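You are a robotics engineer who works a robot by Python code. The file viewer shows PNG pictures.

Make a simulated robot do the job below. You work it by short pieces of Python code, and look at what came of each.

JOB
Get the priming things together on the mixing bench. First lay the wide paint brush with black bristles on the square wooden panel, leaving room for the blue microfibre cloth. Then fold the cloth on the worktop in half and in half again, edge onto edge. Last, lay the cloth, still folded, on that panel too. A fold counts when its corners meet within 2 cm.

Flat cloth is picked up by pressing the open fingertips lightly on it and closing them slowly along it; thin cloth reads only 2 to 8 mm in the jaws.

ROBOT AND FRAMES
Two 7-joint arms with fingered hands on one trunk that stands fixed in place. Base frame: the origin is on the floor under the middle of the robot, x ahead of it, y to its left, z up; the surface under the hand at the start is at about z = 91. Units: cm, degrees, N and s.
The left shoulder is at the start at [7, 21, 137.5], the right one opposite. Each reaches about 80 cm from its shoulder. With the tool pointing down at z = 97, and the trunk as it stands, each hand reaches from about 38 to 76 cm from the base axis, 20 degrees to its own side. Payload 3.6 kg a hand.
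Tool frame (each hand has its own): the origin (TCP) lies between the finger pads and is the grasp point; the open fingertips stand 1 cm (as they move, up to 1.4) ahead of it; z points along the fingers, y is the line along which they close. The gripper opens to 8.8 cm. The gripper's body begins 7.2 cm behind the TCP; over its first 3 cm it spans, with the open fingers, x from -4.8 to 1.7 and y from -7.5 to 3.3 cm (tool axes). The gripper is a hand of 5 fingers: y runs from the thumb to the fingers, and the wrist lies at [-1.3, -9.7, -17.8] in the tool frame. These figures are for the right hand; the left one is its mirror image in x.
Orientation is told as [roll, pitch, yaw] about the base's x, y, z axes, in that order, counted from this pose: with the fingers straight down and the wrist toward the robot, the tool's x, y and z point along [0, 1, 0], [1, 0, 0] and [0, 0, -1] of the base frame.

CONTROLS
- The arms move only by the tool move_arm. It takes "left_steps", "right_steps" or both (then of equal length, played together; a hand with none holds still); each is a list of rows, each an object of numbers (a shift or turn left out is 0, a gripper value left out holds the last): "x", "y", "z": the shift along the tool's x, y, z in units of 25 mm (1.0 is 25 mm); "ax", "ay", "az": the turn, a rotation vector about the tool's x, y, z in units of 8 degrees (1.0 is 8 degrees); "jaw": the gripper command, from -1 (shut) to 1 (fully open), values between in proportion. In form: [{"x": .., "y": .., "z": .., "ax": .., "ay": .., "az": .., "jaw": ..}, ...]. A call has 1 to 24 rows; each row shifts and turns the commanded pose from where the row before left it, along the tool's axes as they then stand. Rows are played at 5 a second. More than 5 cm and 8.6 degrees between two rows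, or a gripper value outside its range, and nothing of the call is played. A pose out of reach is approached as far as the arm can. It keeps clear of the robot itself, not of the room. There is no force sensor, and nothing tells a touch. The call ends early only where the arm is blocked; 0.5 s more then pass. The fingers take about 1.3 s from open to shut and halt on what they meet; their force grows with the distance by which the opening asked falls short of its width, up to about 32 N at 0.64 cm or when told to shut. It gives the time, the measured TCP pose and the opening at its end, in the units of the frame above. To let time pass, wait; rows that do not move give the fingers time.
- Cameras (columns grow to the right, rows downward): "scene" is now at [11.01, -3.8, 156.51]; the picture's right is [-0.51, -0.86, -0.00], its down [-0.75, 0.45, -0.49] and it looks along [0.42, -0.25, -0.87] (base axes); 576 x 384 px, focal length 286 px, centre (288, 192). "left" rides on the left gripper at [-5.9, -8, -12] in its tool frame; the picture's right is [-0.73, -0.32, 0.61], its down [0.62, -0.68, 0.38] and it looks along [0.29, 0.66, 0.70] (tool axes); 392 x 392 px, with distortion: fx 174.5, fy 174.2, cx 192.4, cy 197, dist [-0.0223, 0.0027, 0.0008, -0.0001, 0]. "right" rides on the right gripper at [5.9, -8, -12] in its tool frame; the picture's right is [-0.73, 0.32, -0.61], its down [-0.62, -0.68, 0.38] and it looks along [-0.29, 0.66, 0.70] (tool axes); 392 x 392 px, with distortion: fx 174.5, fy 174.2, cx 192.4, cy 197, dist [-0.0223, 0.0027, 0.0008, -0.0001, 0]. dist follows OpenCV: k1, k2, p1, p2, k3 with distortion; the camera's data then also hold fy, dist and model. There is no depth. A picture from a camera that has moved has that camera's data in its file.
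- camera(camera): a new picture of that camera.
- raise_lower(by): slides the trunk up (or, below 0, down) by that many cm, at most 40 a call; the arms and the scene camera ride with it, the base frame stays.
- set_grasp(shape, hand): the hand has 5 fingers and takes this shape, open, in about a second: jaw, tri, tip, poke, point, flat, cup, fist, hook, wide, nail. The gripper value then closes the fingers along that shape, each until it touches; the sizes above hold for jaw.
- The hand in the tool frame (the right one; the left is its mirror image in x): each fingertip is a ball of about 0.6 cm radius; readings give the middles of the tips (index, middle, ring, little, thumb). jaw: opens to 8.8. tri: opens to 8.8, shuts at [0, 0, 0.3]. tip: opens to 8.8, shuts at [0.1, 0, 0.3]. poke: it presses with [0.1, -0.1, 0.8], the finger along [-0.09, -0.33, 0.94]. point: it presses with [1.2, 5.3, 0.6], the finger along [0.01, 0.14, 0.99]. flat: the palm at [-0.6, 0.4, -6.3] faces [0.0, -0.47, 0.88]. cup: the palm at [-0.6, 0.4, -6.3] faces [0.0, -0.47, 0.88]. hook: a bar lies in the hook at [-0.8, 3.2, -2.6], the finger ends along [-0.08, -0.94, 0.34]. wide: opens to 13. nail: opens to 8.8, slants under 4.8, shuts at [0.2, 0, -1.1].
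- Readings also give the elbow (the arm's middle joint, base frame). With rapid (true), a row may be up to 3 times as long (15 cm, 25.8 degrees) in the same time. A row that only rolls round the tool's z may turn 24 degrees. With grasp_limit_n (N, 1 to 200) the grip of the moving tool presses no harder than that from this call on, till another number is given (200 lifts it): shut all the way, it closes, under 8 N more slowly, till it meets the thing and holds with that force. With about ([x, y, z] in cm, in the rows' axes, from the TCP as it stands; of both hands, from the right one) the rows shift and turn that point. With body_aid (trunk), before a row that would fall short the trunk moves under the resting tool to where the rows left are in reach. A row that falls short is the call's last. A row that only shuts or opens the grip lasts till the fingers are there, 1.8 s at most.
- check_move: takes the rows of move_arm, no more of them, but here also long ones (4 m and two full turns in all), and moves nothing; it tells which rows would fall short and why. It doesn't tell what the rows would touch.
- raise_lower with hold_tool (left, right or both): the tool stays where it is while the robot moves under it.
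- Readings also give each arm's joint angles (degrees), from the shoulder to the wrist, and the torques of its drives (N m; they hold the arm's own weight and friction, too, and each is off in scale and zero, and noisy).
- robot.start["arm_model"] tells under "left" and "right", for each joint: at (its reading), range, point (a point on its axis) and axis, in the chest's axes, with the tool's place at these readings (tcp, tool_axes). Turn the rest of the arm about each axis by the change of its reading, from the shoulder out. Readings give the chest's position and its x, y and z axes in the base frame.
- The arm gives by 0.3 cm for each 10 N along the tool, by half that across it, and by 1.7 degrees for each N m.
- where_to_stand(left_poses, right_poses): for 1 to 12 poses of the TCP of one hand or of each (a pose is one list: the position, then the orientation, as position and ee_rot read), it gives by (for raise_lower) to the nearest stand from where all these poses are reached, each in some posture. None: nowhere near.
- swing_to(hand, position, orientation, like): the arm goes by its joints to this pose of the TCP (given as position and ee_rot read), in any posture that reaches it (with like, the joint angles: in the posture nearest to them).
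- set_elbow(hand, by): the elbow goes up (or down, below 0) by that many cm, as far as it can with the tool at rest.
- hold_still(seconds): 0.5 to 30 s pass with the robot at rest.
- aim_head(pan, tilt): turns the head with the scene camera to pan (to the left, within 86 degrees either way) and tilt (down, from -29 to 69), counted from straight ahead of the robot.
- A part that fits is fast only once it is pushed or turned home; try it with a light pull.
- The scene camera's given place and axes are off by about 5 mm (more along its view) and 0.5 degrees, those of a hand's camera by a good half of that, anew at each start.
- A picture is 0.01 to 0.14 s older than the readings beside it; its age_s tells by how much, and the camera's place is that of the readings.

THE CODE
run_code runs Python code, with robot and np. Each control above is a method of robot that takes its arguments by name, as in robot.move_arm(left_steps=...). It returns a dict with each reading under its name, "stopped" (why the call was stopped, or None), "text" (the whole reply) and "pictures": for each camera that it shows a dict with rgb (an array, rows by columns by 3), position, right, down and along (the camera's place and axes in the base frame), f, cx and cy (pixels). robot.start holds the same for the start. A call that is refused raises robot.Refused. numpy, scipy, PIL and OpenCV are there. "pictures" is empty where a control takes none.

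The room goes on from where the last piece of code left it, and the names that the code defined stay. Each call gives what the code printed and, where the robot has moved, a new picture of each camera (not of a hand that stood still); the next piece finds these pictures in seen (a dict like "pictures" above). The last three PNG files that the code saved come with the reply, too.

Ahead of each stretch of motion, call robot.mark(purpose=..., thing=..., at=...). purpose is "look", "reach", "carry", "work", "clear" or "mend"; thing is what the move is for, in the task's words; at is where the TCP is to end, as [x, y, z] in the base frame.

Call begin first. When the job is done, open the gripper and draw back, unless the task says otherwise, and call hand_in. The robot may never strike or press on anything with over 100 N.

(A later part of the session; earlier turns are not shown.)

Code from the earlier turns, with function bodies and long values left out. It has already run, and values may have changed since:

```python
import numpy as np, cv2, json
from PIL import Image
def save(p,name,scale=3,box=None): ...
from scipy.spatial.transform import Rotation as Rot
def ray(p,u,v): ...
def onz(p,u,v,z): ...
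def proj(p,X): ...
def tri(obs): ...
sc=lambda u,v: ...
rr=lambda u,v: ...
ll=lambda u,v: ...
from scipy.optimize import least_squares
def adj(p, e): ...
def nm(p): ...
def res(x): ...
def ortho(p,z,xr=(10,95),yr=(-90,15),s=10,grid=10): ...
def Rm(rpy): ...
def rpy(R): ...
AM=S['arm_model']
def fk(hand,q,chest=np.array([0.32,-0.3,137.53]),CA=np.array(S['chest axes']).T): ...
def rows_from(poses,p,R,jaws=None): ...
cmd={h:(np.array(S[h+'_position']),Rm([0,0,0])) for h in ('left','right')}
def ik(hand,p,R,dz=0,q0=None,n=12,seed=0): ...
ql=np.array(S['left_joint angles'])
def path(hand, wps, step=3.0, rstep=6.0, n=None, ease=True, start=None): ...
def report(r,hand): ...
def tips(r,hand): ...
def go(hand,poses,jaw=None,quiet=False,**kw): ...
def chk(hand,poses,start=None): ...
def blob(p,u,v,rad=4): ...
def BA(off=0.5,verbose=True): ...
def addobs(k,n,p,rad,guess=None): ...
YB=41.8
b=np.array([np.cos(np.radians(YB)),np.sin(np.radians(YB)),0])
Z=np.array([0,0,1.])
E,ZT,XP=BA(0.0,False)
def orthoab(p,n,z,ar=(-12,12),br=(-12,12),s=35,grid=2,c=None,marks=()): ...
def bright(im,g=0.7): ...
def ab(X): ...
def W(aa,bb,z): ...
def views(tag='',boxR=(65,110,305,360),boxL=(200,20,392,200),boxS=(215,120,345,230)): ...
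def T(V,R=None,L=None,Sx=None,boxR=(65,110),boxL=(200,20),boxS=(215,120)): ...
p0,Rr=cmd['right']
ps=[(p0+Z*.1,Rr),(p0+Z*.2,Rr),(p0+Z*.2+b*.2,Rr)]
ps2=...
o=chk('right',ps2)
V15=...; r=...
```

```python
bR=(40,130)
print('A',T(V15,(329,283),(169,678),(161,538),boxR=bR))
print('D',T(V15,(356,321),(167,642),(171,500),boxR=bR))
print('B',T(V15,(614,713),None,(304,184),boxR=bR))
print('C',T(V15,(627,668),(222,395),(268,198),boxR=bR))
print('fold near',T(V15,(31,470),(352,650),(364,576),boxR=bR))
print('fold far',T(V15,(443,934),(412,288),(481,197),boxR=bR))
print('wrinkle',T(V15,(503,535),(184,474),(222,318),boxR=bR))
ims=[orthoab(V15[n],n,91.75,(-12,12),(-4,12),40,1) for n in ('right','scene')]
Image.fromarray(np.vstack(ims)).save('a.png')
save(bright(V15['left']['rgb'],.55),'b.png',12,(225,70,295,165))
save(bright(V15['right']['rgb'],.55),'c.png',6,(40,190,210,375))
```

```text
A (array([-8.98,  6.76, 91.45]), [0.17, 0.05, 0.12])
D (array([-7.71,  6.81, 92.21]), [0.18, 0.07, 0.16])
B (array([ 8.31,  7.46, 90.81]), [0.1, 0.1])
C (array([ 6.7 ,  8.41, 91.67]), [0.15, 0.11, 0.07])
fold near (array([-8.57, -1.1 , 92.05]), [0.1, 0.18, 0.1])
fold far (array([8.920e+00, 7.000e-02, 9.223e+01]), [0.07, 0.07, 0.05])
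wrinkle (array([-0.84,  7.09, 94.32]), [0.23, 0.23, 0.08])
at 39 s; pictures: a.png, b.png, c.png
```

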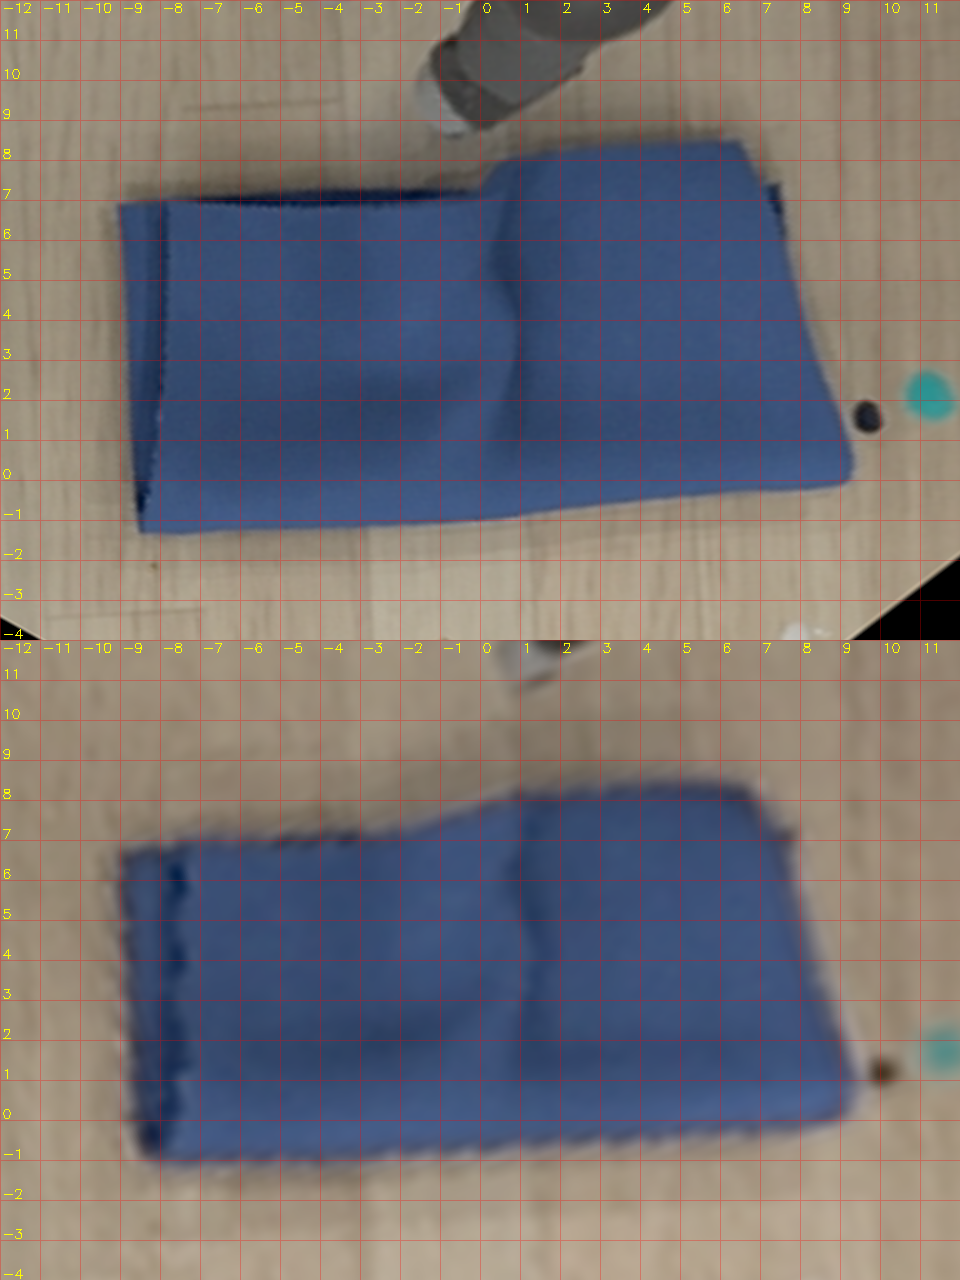

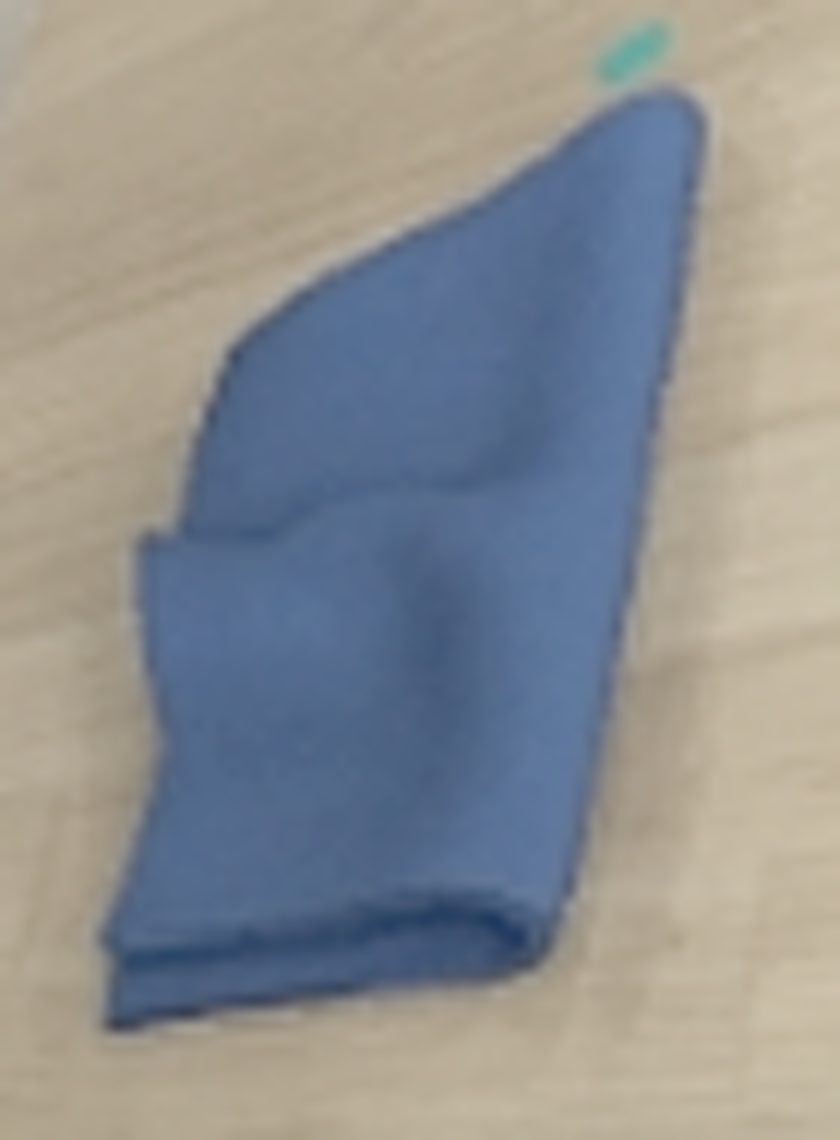

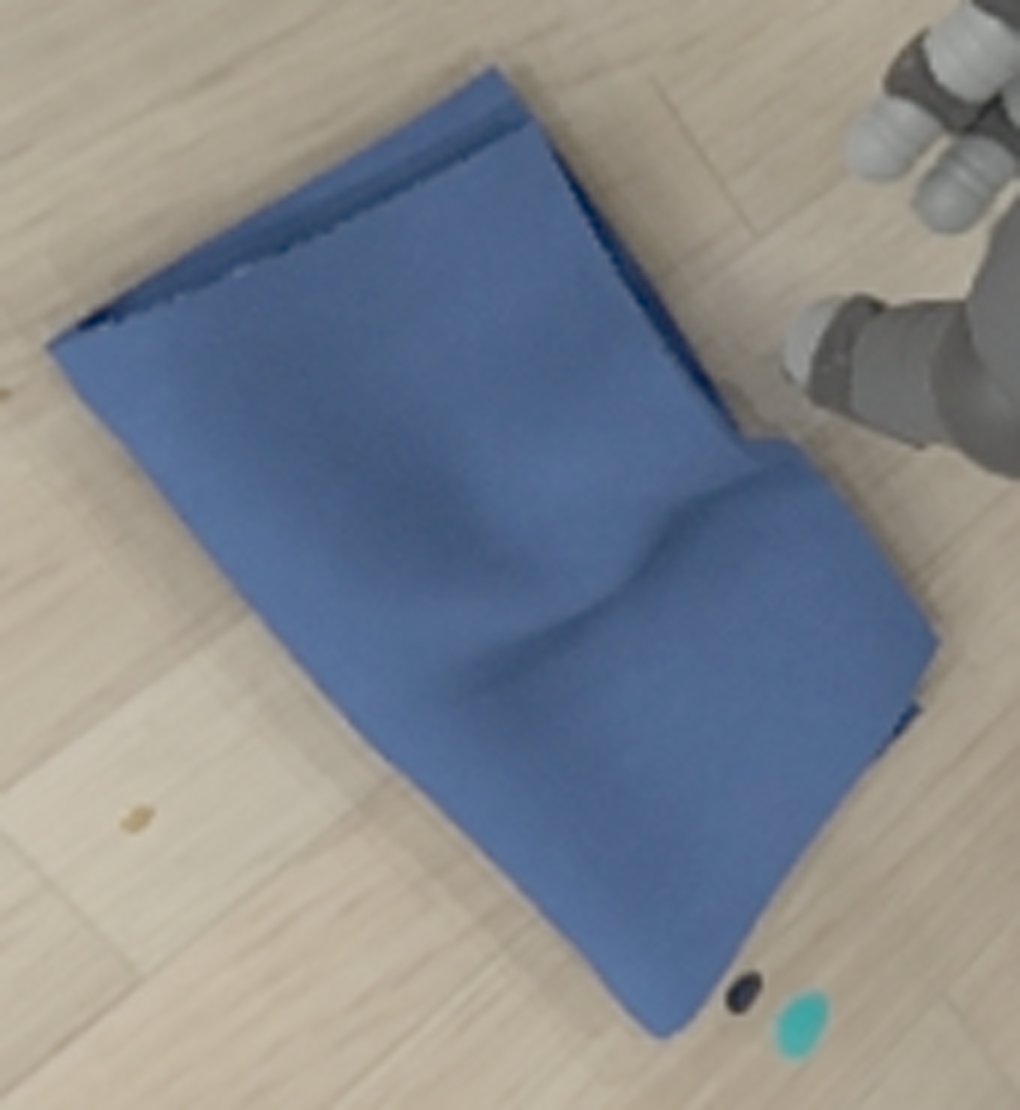

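```python
YA=YB-90
ps=path('right',[(W(-1.5,6,100),[0,10,10]),(W(-0.5,4.8,96.5),[0,0,YA])],step=3,rstep=7)
print(len(ps))
o=robot.check_move(right_steps=rows_from(ps[::2]+[ps[-1],(W(-0.5,4.8,92.6),Rm([0,0,YA])),(W(-4,4,95),Rm([0,0,YA])),(W(-7.2,3.3,92.2),Rm([0,-4,YA])),(W(-1,3.3,98),Rm([0,18,YA])),(W(4.5,3.6,95),Rm([0,42,YA])),(W(10,3.6,95),Rm([0,38,YA]))],*cmd['right']));print(o['text'])
qr=np.array(r['right_joint angles'])
print('left pts',fk('left',ql)[2].round(0))
for nm_,p_,R_ in (('smooth',W(-0.5,4.8,92.6),Rm([0,0,YA])),('pick',W(-7.2,3.3,92.2),Rm([0,-4,YA])),('end',W(4.5,3.6,95),Rm([0,42,YA])),('out',W(10,3.6,95),Rm([0,38,YA]))):
    s=ik('right',p_,R_,0,qr,3);print(nm_,s,'wrist',fk('right',s[2])[2][5].round(1),'cam',(p_+R_@[5.9,-8,-12]).round(1))
```

```text
21
every row is in reach
right fingertips at the last pose, as now bent (base frame): [[58.4, -27.7, 93.8], [57.4, -28.7, 93.8], [56.4, -29.7, 94.1], [56.0, -31.2, 94.7], [56.4, -26.2, 95.8]]
left pts [[  7.  14. 138.]
 [  7.  21. 138.]
 [ 15.  18. 140.]
 [ 35.  10. 145.]
 [ 31.   5. 138.]
 [ 18.  -3. 125.]
 [ 22.  -3. 121.]]
smooth (np.float64(0.0), np.float64(3.0), array([  72.,   29., -117.,   90.,   39.,  -78.,  132.]), array([ 33., -34., 128.])) wrist [ 43.7 -12.4 110.3] cam [ 50.4  -8.8 104.6]
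pick (np.float64(0.0), np.float64(5.0), array([  -2.,  -14.,  -12.,   98.,  131.,   76., -121.]), array([  9., -13., 108.])) wrist [ 37.6  -7.4 109.4] cam [ 44.3  -4.2 103.6]
end (np.float64(0.0), np.float64(22.0), array([  82.,   33., -125.,   62.,  110.,  -54.,   71.]), array([ 34., -36., 132.])) wrist [ 56.  -27.9 114.9] cam [ 59.6 -20.9 109.3]
out (np.float64(0.0), np.float64(23.0), array([  77.,   30., -119.,   47.,  108.,  -58.,   62.]), array([ 34., -34., 130.])) wrist [ 58.6 -30.5 114.6] cam [ 62.6 -24.2 109.4]
at 39 s; pictures: scene
```

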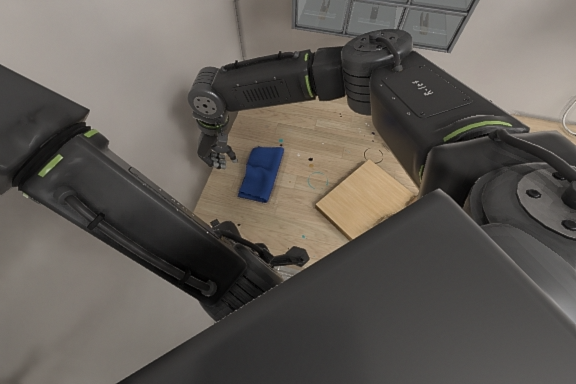

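```python
def body(hand,q):
    p,R,J=fk(hand,q);s=1 if hand=='right' else -1
    L=[[0.5*s,5,0.2],[-3.6*s,4.8,-1.6],[0,-5,0],[-1.5*s,3,-7],[-1.5*s,-3,-10],[5.9*s,-8,-12],[-1.3*s,-7,-14]]
    pts=[(p+R@np.array(l),r_) for l,r_ in zip(L,[1,1,1,3,4,3,4])]
    pts+=[(J[3]+t*(J[5]-J[3]),5) for t in np.linspace(0,1,6)]+[(J[1]+t*(J[3]-J[1]),6) for t in (.5,.75,1)]
    return pts
def clear(A,B): return min(np.linalg.norm(p-q)-r1-r2 for p,r1 in A for q,r2 in B)
def wall(A): return max(0.7*p[0]+0.71*p[1]+r_ for p,r_ in A)
def ik_near(hand,p,R,q0):
    m=AM[hand];lo,hi=np.array(m['range']).T
    f=lambda q:np.r_[fk(hand,q)[0]-p,20*Rot.from_matrix(fk(hand,q)[1]@R.T).as_rotvec(),0.003*(q-q0)]
    s=least_squares(f,np.clip(q0,lo+.1,hi-.1),bounds=(lo,hi));return s.x,np.linalg.norm(s.fun[:6])
q1,e=ik_near('right',W(-0.5,4.8,92.6),Rm([0,0,YA]),np.array([72,29,-117,90,39,-78,132.]))
q2,e=ik_near('right',W(-7.2,3.3,92.2),Rm([0,-4,YA]),q1);print(q2.round(),e,fk('right',q2)[2][3])
RB=body('right',q2);print('now',clear(body('left',ql),RB),wall(body('left',ql)),'smooth',clear(body('left',ql),body('right',q1)))
for d in ([0,0,20,0,0,0,0],[0,0,30,0,0,0,0],[0,0,0,0,30,0,0],[0,0,0,0,-30,0,0],[0,0,25,0,0,15,0],[0,0,25,0,15,10,0],[0,0,25,0,-15,10,0],[0,0,30,-5,0,20,0]):
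    q=ql+d;p_,R_,J=fk('left',q);B=body('left',q)
    print(d,p_.round(0),rpy(R_).round(0),'wrist',J[5].round(0),'cam',B[5][0].round(0),'clear',round(clear(B,RB),1),'wall',round(wall(B),1))
```

```text
[  80.   16. -135.   98.   45.  -81.  154.] 0.002827726817677027 [ 36.37557643 -27.63415585 130.41667016]
now -0.37070298592572115 37.83562324700613 smooth 7.6428926313435355
[0, 0, 20, 0, 0, 0, 0] [ 22. -15. 115.] [-19.   4.  -7.] wrist [ 15.  -7. 132.] cam [ 15. -15. 129.] clear 3.1 wall 37.2
[0, 0, 30, 0, 0, 0, 0] [ 19. -18. 121.] [-28.   6. -11.] wrist [ 13.  -8. 137.] cam [ 13. -17. 135.] clear 2.7 wall 37.0
[0, 0, 0, 0, 30, 0, 0] [ 23.   5. 107.] [21.  8. 22.] wrist [ 18.  -3. 125.] cam [ 21.  -7. 117.] clear 8.7 wall 37.8
[0, 0, 0, 0, -30, 0, 0] [ 29. -13. 111.] [-17. -14. -18.] wrist [ 18.  -3. 125.] cam [ 18. -12. 122.] clear -3.4 wall 37.8
[0, 0, 25, 0, 0, 15, 0] [ 16. -18. 118.] [-30.  16. -18.] wrist [ 14.  -7. 134.] cam [ 12. -16. 133.] clear 3.6 wall 37.1
[0, 0, 25, 0, 15, 10, 0] [ 16. -14. 115.] [-17.  22.  -6.] wrist [ 14.  -7. 134.] cam [ 13. -16. 131.] clear 3.5 wall 37.1
[0, 0, 25, 0, -15, 10, 0] [ 18. -21. 120.] [-36.   2. -22.] wrist [ 14.  -7. 134.] cam [ 12. -16. 134.] clear 2.1 wall 37.1
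[0, 0, 30, -5, 0, 20, 0] [ 15. -23. 122.] [-39.  18. -21.] wrist [ 15. -10. 137.] cam [ 13. -19. 136.] clear 1.1 wall 37.0
at 39 s; pictures: none, as the robot has not moved
```

```python
YA=-45.
sp=W(-1.2,5.0,92.6)
ps=path('right',[(W(-2.3,7,99.5),[0,10,10]),(sp+Z*3.0,[0,0,YA])],step=3,rstep=6.6)
print(len(ps))
robot.mark(purpose='reach',thing='blue microfibre cloth',at=[float(v) for v in sp])
r=go('right',ps,jaw=0.5)
print(ab(tips(r,'right')))
V16=views(boxR=(65,110,305,360))
```

```text
22
t 44.1 stopped None
  position [50.99, -17.88, 95.7]
  ee_rot [0.3, 0.2, -44.8]
  opening 6.63
  fingertips [[0.52, 3.8, 0.47], [-1.04, 3.79, 0.32], [-2.29, 3.95, 0.04], [-3.61, 3.96, -1.2], [-0.01, -3.9, 0.21]]
  joint angles [74.9, 31.6, -115.2, 96.9, 38.1, -80.8, 129.9]
  joint torques [17.21, -0.38, 3.97, 0.32, -0.44, -0.3, 0.02]
  elbow [33.21, -34.92, 128.91]
  cmd [ 51.03 -18.07  95.6 ] [  0.   0. -45.] chest [0.26, -0.12, 137.46]
[[ 2.39  5.85 95.22]
 [ 2.48  4.29 95.36]
 [ 2.71  3.05 95.63]
 [ 2.8   1.73 96.87]
 [-5.26  4.86 95.5 ]]
at 44 s; pictures: scene, right, a.png, b.png, c.png
```

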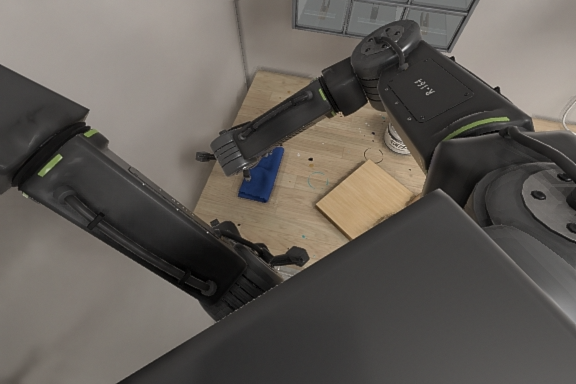

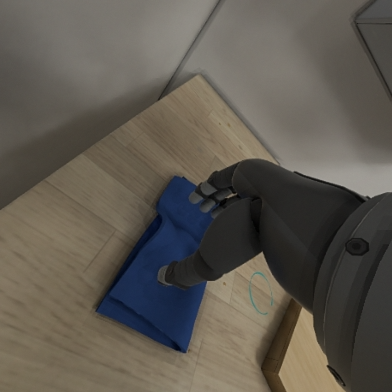

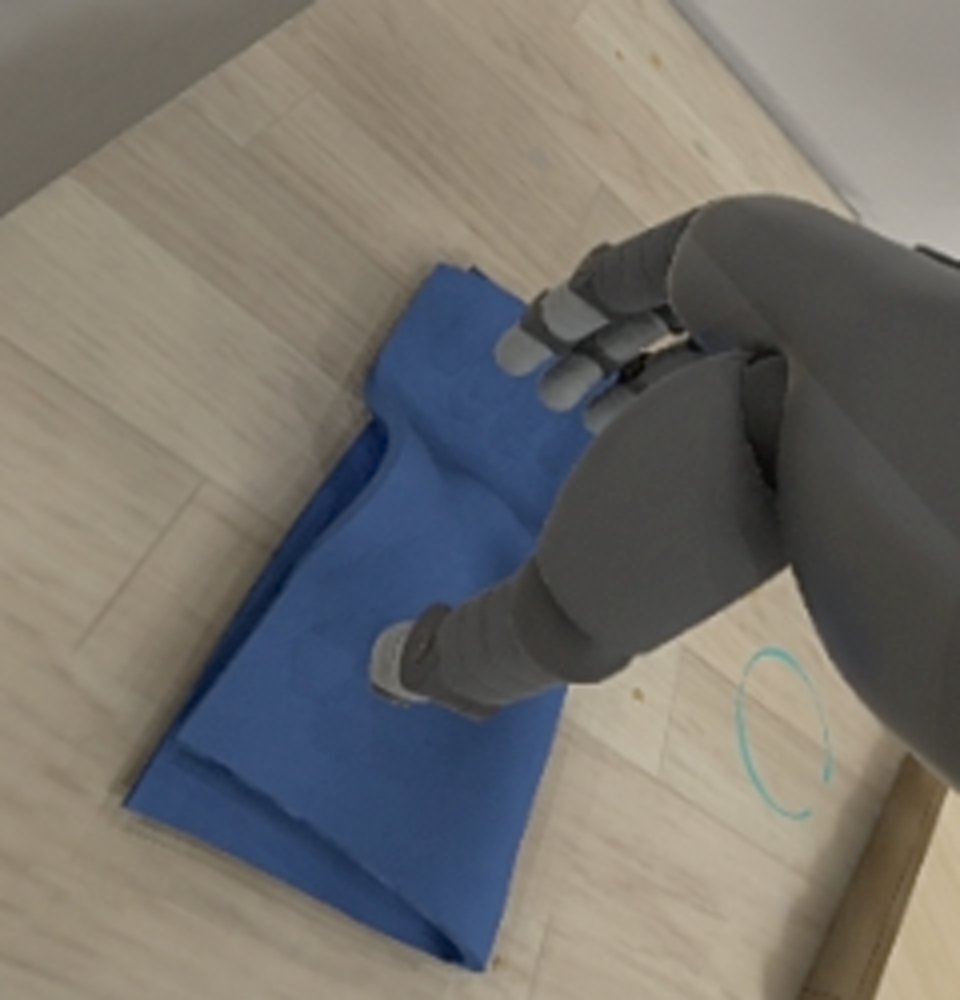

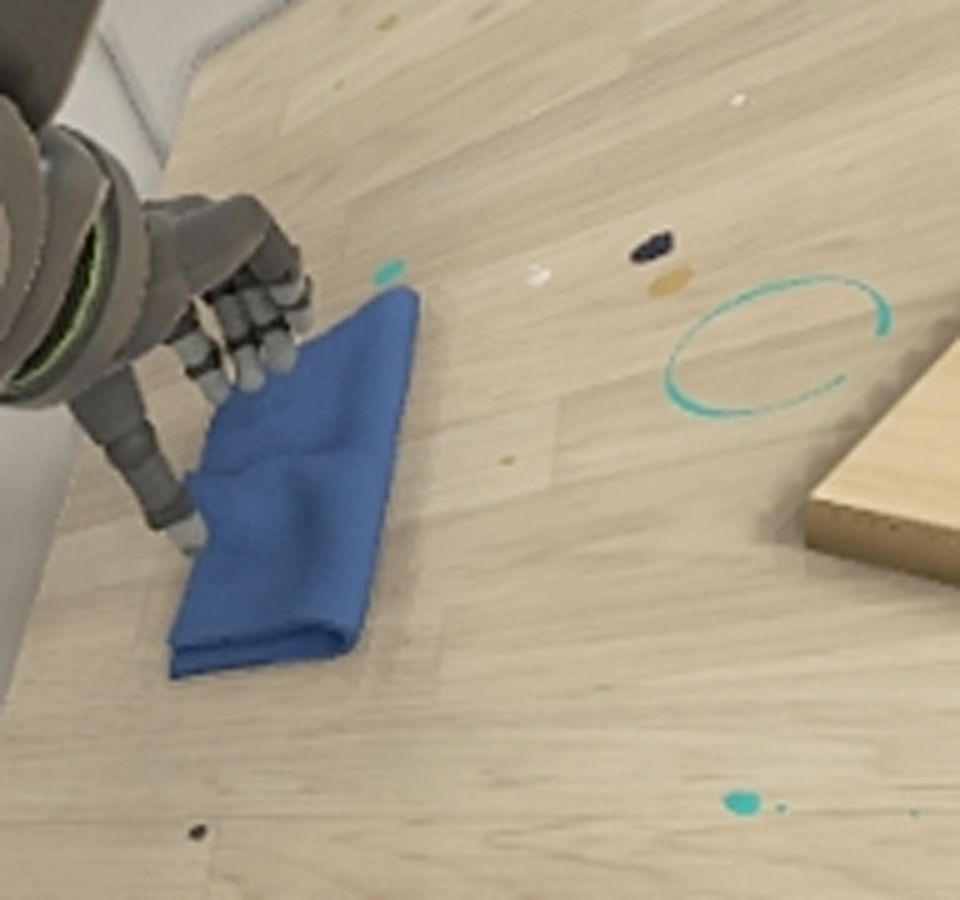

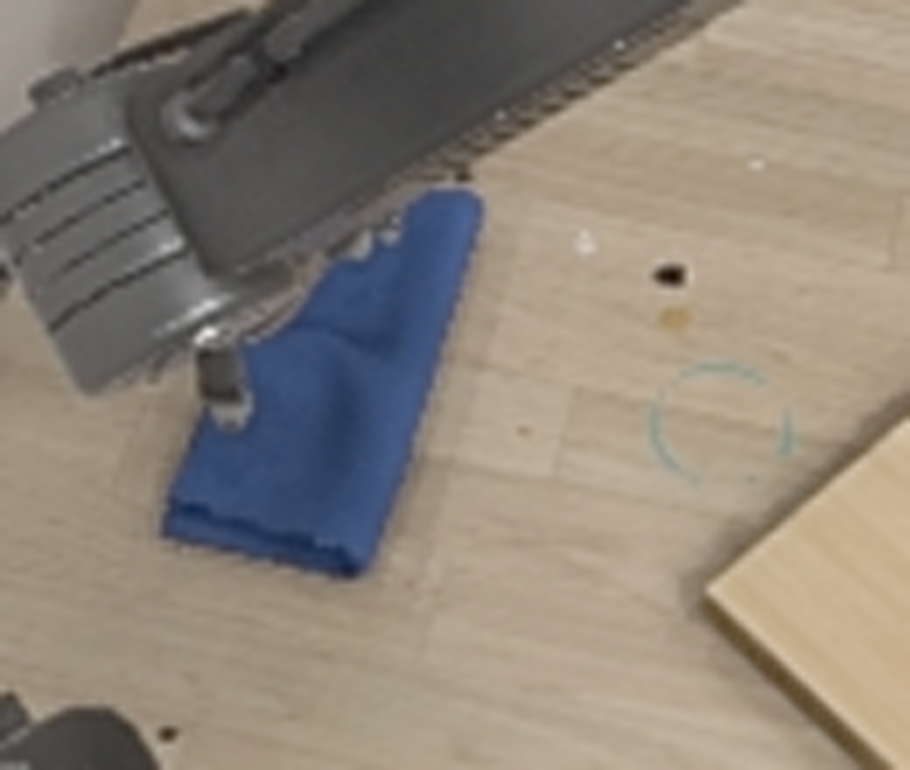

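```python
r=go('right',path('right',[(W(-1.1,5.0,92.5),[0,-1.2,YA])],step=0.9))
print(ab(tips(r,'right')))
V17=views()
```

```text
t 45.6 stopped None
  position [50.84, -18.05, 92.75]
  ee_rot [0.1, -1.2, -44.8]
  opening 6.66
  fingertips [[0.48, 3.94, 0.44], [-0.98, 3.94, 0.3], [-2.29, 3.95, 0.04], [-3.61, 3.96, -1.2], [-0.01, -3.9, 0.21]]
  joint angles [73.9, 28.0, -120.2, 92.1, 37.1, -77.5, 133.6]
  joint torques [15.25, 0.49, 3.54, 0.71, -0.3, -0.22, -0.06]
  elbow [33.65, -33.16, 128.41]
  cmd [ 51.09 -18.15  92.5 ] [ -0.   -1.2 -45. ] chest [0.23, -0.13, 137.46]
[[ 2.57  5.59 92.39]
 [ 2.65  4.13 92.53]
 [ 2.74  2.82 92.79]
 [ 2.8   1.5  94.03]
 [-5.23  4.63 92.46]]
at 46 s; pictures: scene, right, a.png, b.png, c.png
```

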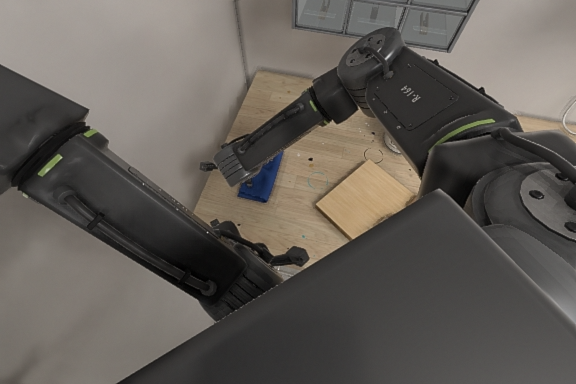

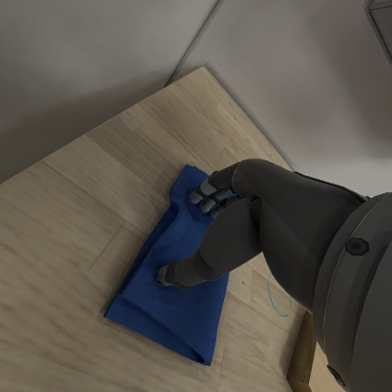

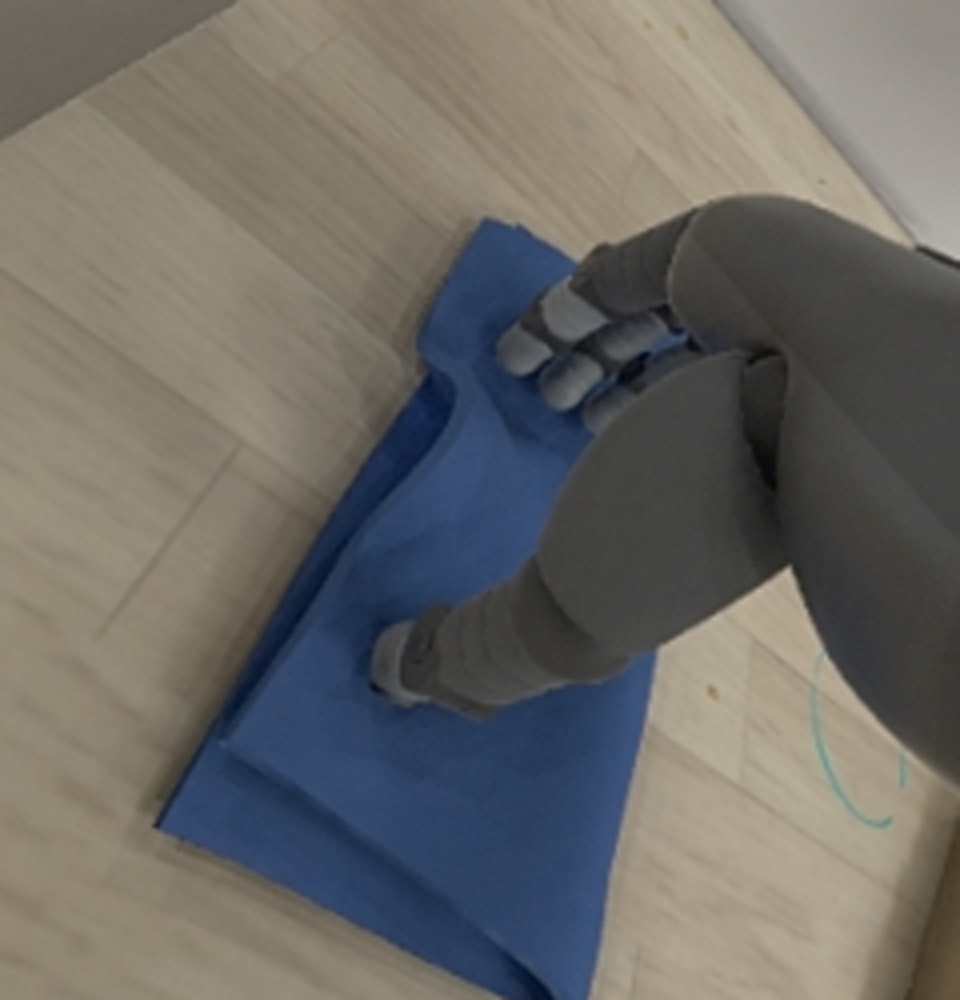

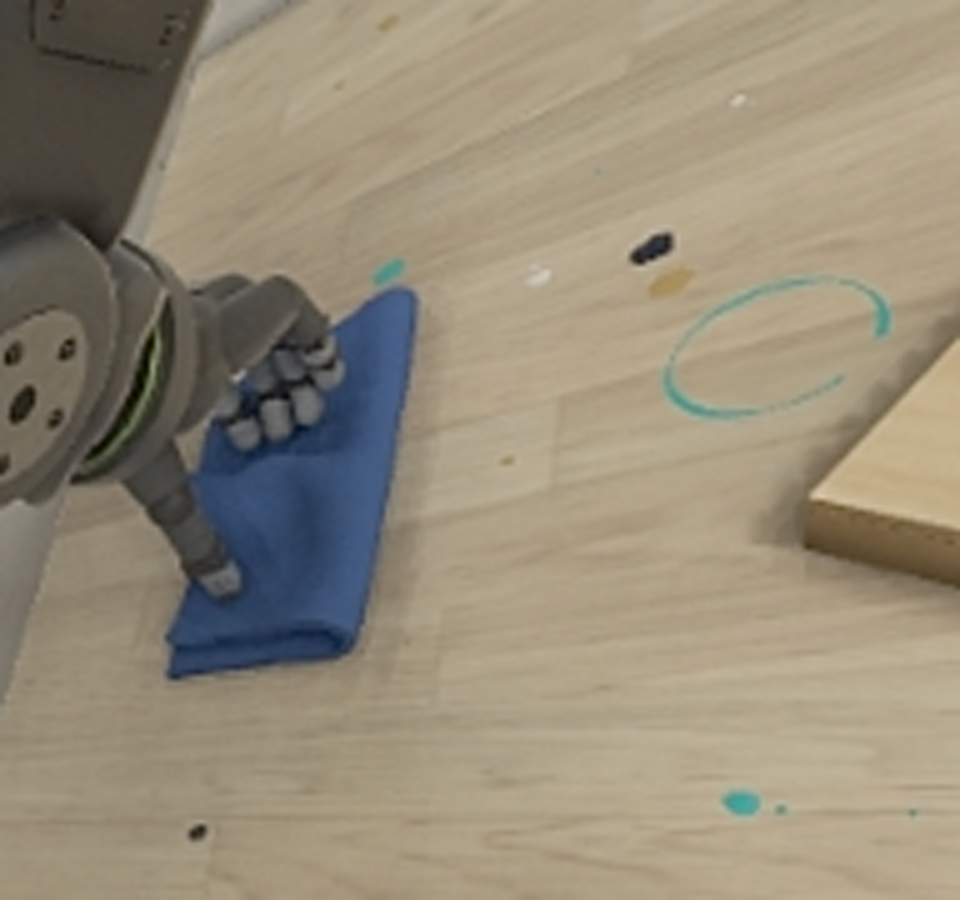

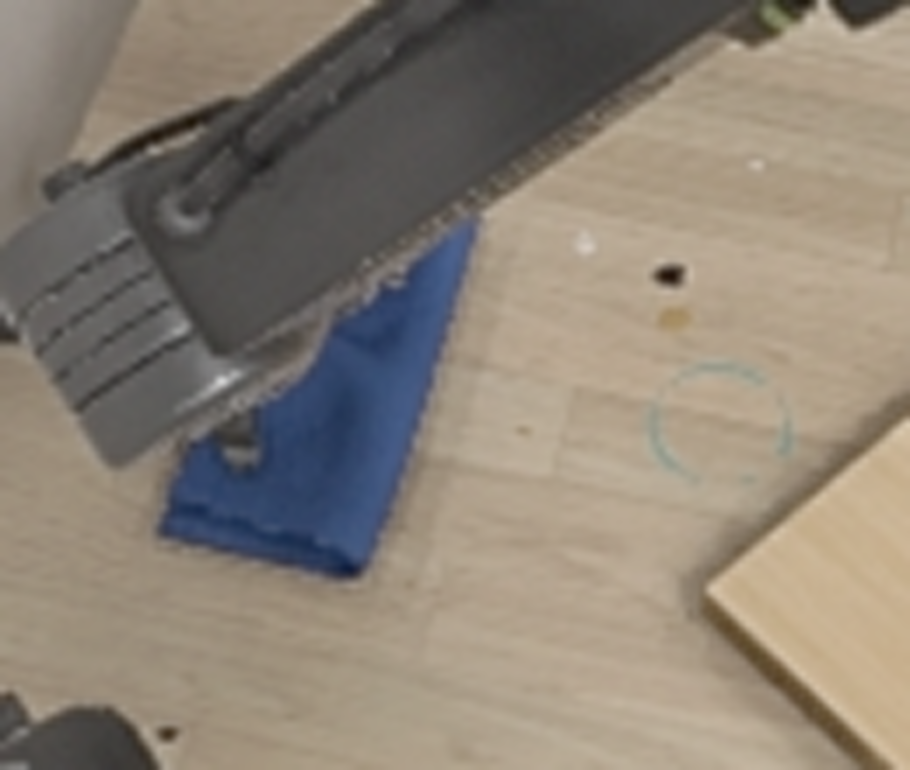

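```python
robot.mark(purpose='work',thing='blue microfibre cloth',at=[float(v) for v in W(-1.1,4.5,92.45)])
ps=path('right',[(W(-1.1,4.55,92.42),[0,-1.2,YA-6])],n=5,ease=False)
r=go('right',ps,jaw=0.95)
print(ab(tips(r,'right')))
V18=views(boxR=(65,130,305,380))
```

```text
t 47.1 stopped None
  position [50.71, -18.32, 92.49]
  ee_rot [-0.1, -1.3, -51.1]
  opening 7.82
  fingertips [[0.46, 4.82, 0.17], [-0.9, 5.13, 0.22], [-2.44, 4.93, 0.13], [-3.58, 4.69, -1.43], [0.06, -5.24, 0.03]]
  joint angles [75.2, 25.7, -122.6, 90.4, 41.7, -78.9, 139.0]
  joint torques [15.8, -0.38, 3.36, -0.16, -0.33, -0.41, -0.05]
  elbow [34.23, -32.09, 128.92]
  cmd [ 50.76 -18.45  92.42] [ -0.   -1.2 -51. ] chest [0.31, -0.08, 137.52]
[[ 3.61  4.81 92.43]
 [ 3.85  3.44 92.39]
 [ 3.57  1.91 92.48]
 [ 3.24  0.79 94.03]
 [-6.46  4.92 92.34]]
at 48 s; pictures: scene, right, a.png, b.png, c.png
```

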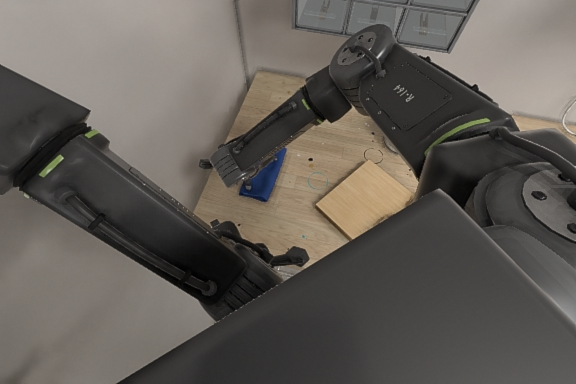

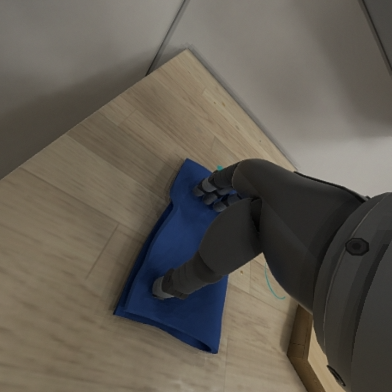

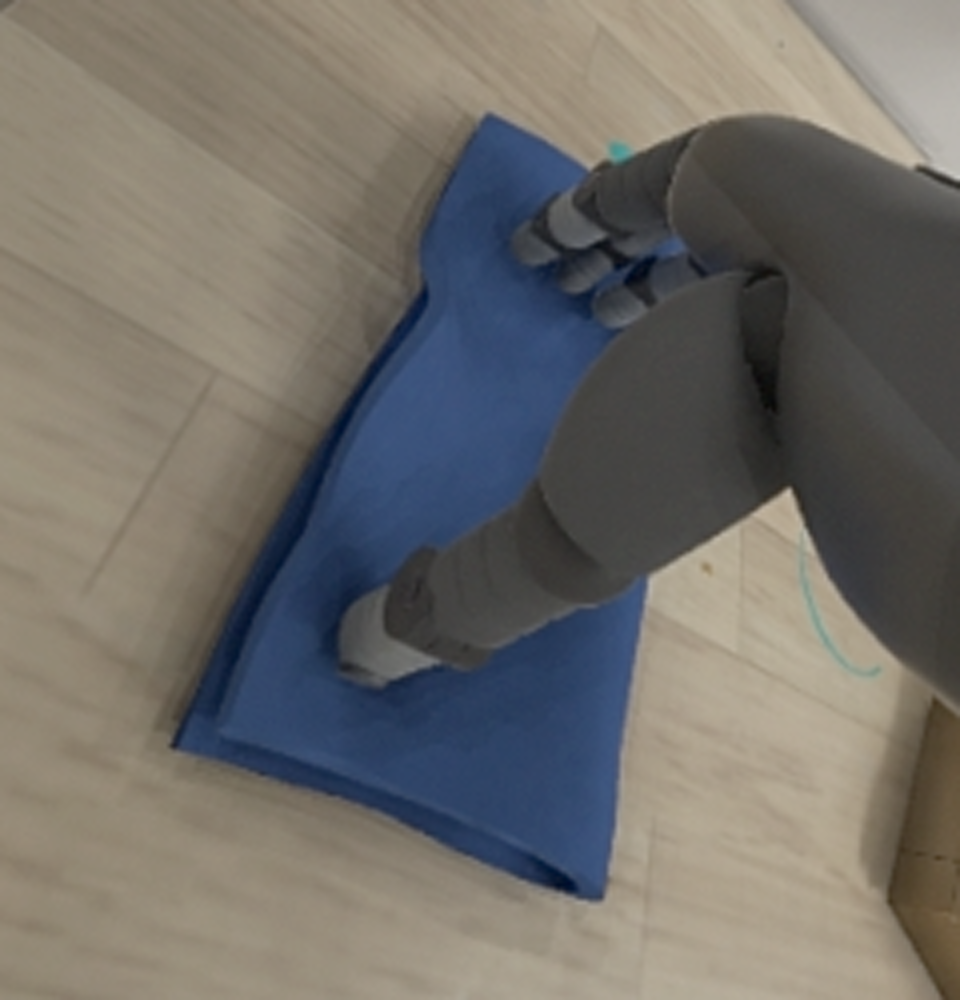

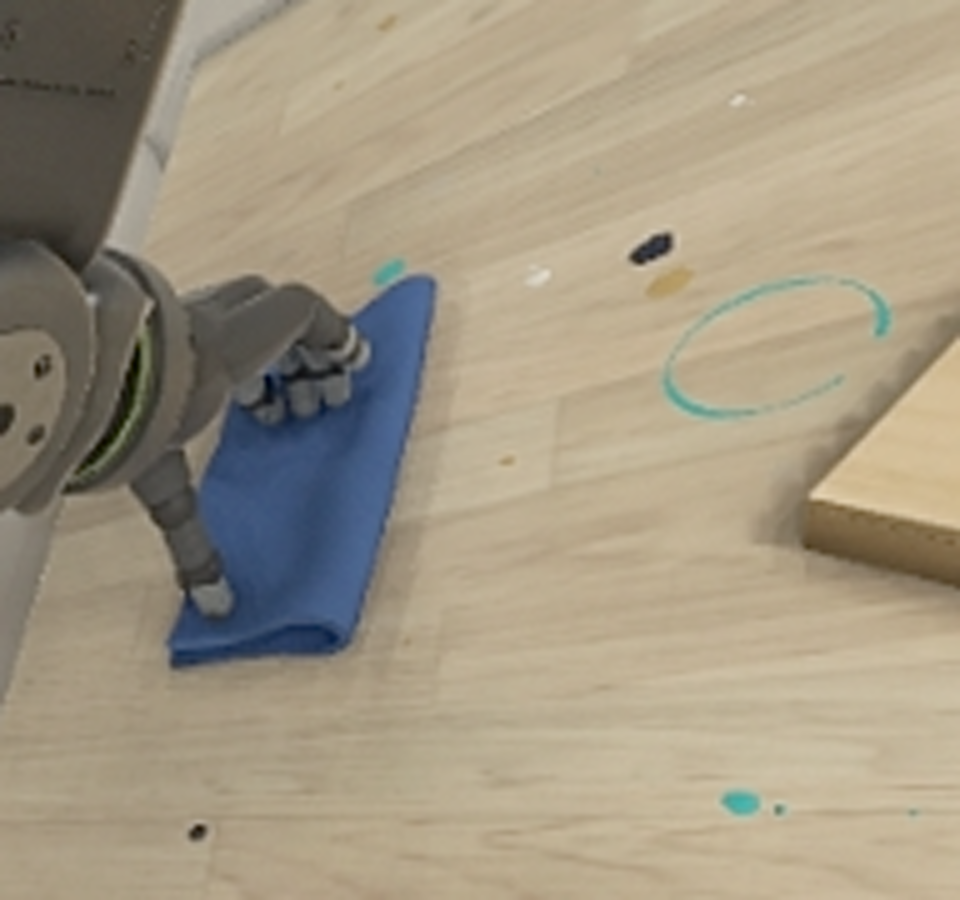

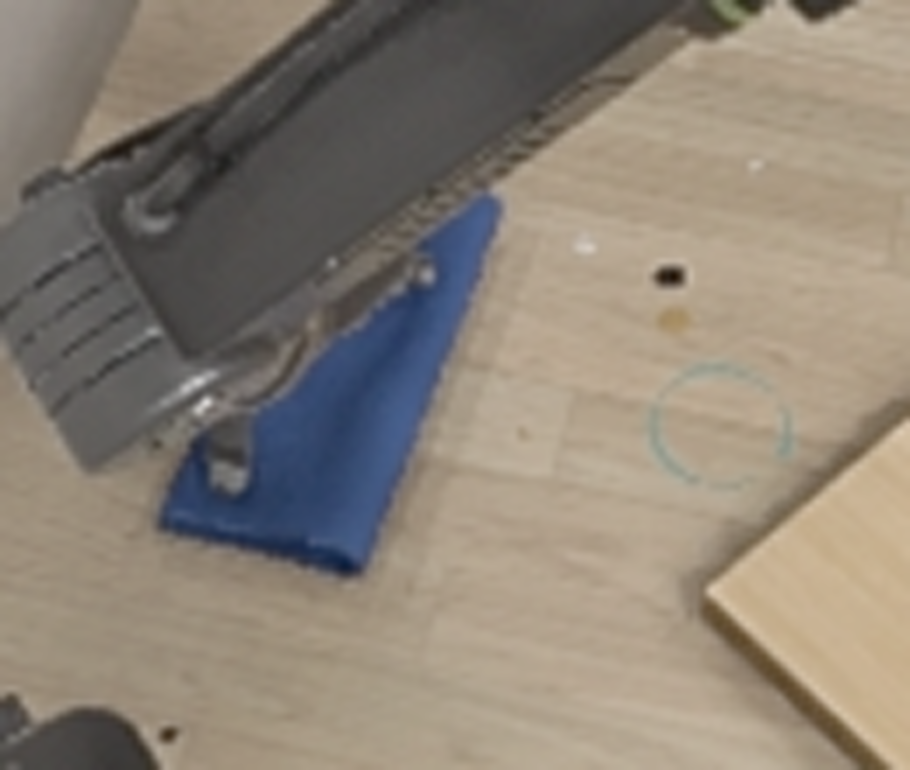

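```python
robot.mark(purpose='clear',thing='blue microfibre cloth',at=[float(v) for v in W(-2.0,4.2,96.5)])
ps=path('right',[(W(-1.1,4.55,94),[0,-1.2,YA-5]),(W(-2.0,4.2,96.5),[0,-1.2,YA])],n=6)
r=go('right',ps,jaw=[None,None,None,0.7,0.4,0.1])
print(ab(tips(r,'right')))
V19=views(boxR=(65,130,305,380))
```

```text
t 50.2 stopped None
  position [49.77, -18.04, 96.46]
  ee_rot [0.1, -1.1, -45.0]
  opening 5.07
  fingertips [[0.5, 3.05, 0.31], [-0.9, 3.24, 0.3], [-2.26, 3.17, 0.06], [-3.63, 3.23, -1.01], [-0.04, -3.03, 0.26]]
  joint angles [83.4, 28.4, -126.6, 101.1, 42.7, -78.9, 138.6]
  joint torques [16.92, -0.12, 3.92, -0.15, -0.3, -0.28, -0.02]
  elbow [34.68, -33.63, 132.56]
  cmd [ 49.9  -18.01  96.5 ] [ -0.   -1.2 -45. ] chest [0.26, -0.15, 137.57]
[[ 0.96  4.75 96.21]
 [ 1.23  3.37 96.22]
 [ 1.23  2.   96.46]
 [ 1.35  0.64 97.53]
 [-5.08  3.88 96.14]]
at 50 s; pictures: scene, right, a.png, b.png, c.png
```

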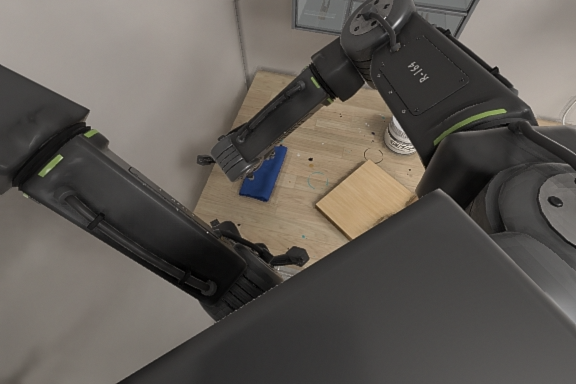

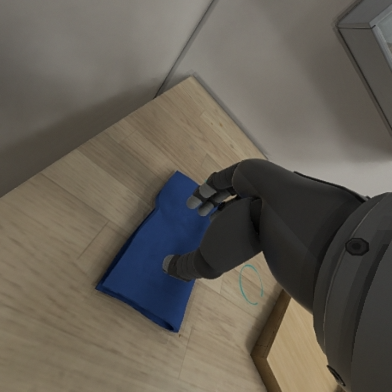

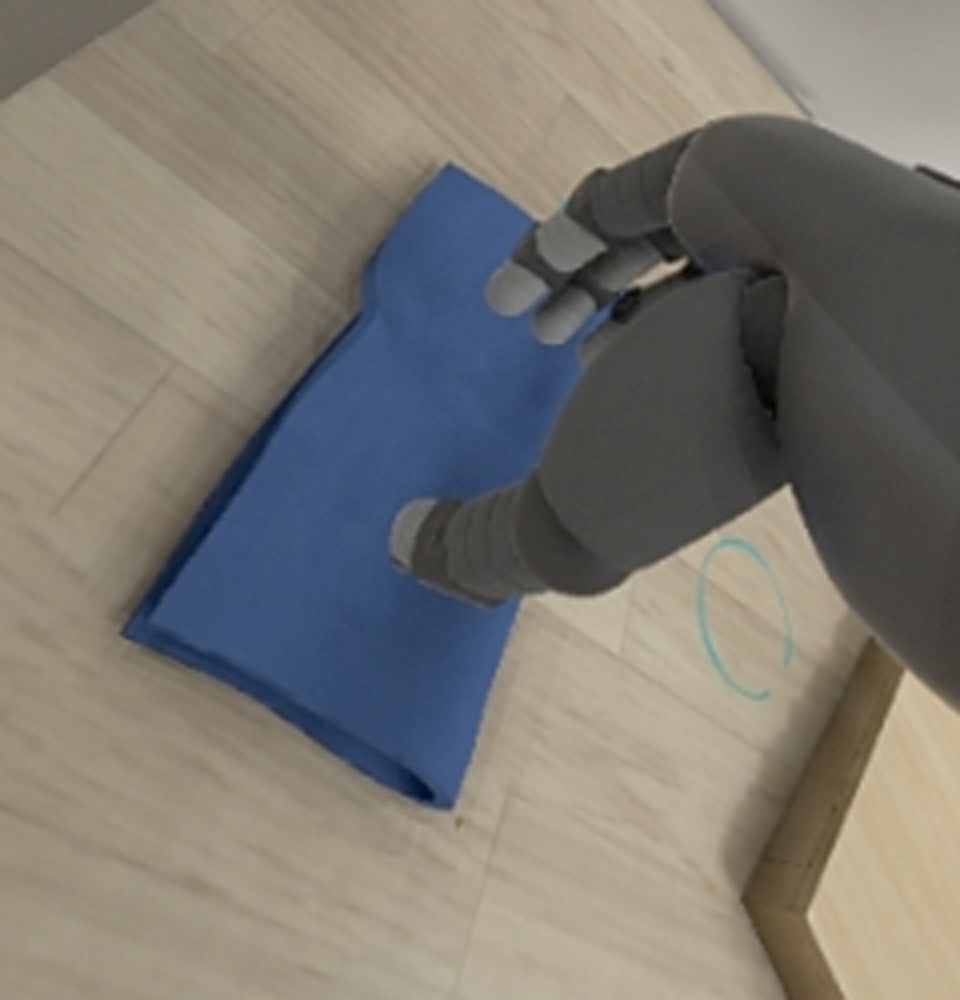

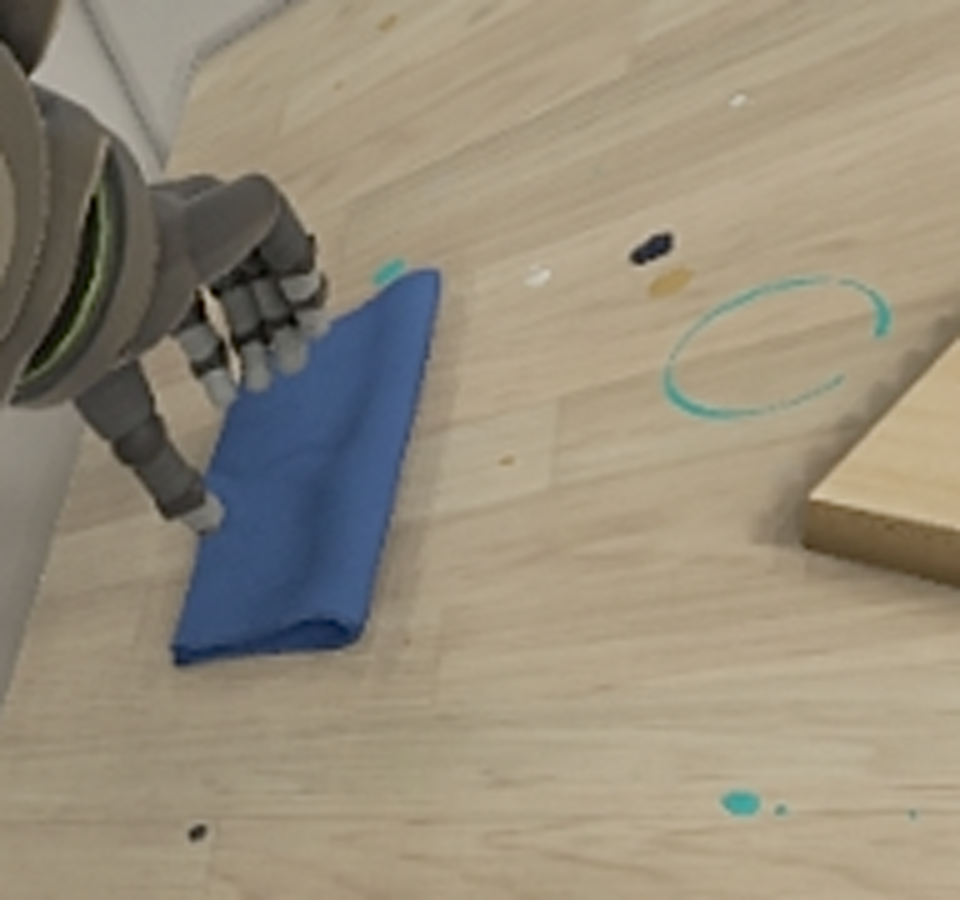

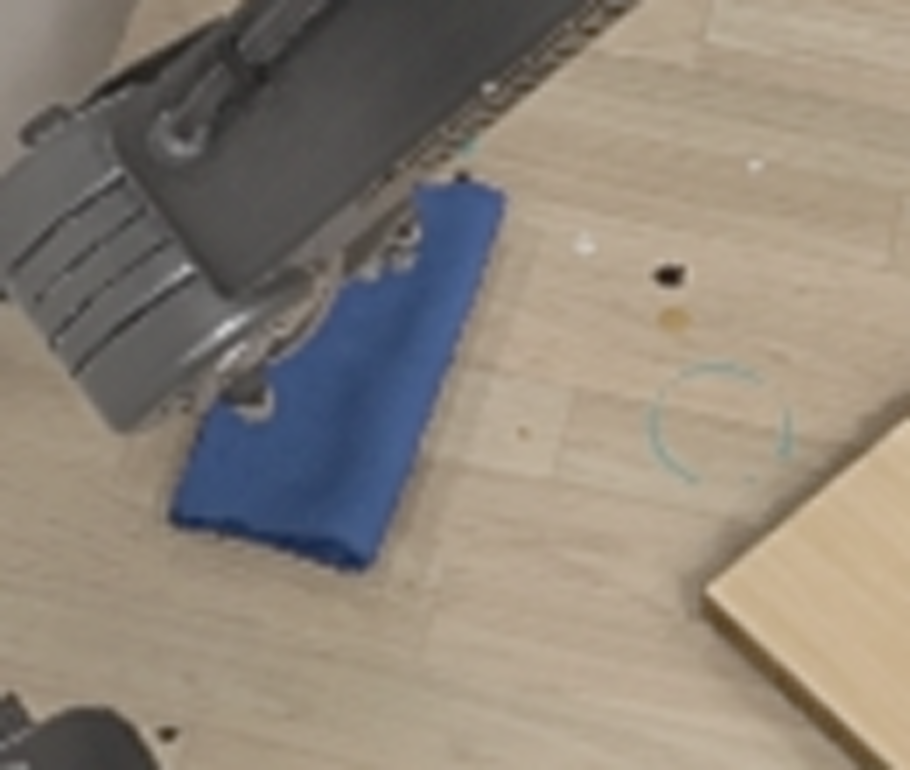

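```python
bR=(65,130)
print('A',T(V19,(121,634),(175,665),(168,521),boxR=bR))
print('D',T(V19,(148,622),(174,648),None,boxR=bR))
print('crease near',T(V19,(450,808),(358,640),(368,570),boxR=bR))
ims=[orthoab(V19[n],n,91.75,(-12,12),(-4,10),40,1) for n in ('right','scene')]
Image.fromarray(np.vstack(ims)).save('a.png')
save(bright(V19['right']['rgb'],.55),'b.png',7,(90,160,220,340))
print('C',ab(onz(adj(V19['right'],E['right']),65+448/4-.4,130+162/4-.4,91.8)))
print('crease far',ab(onz(adj(V19['scene'],E['scene']),215+503/7-.4,120+192/7-.4,92.2)))
```

```text
A (array([-8.41,  6.56, 91.66]), [0.09, 0.06, 0.12])
D (array([-8.12,  6.36, 92.31]), [0.08, 0.08])
crease near (array([-8.36, -1.32, 92.45]), [0.25, 0.23, 0.09])
C [ 8.11  7.17 91.8 ]
crease far [ 9.45 -0.73 92.2 ]
at 50 s; pictures: a.png, b.png
```

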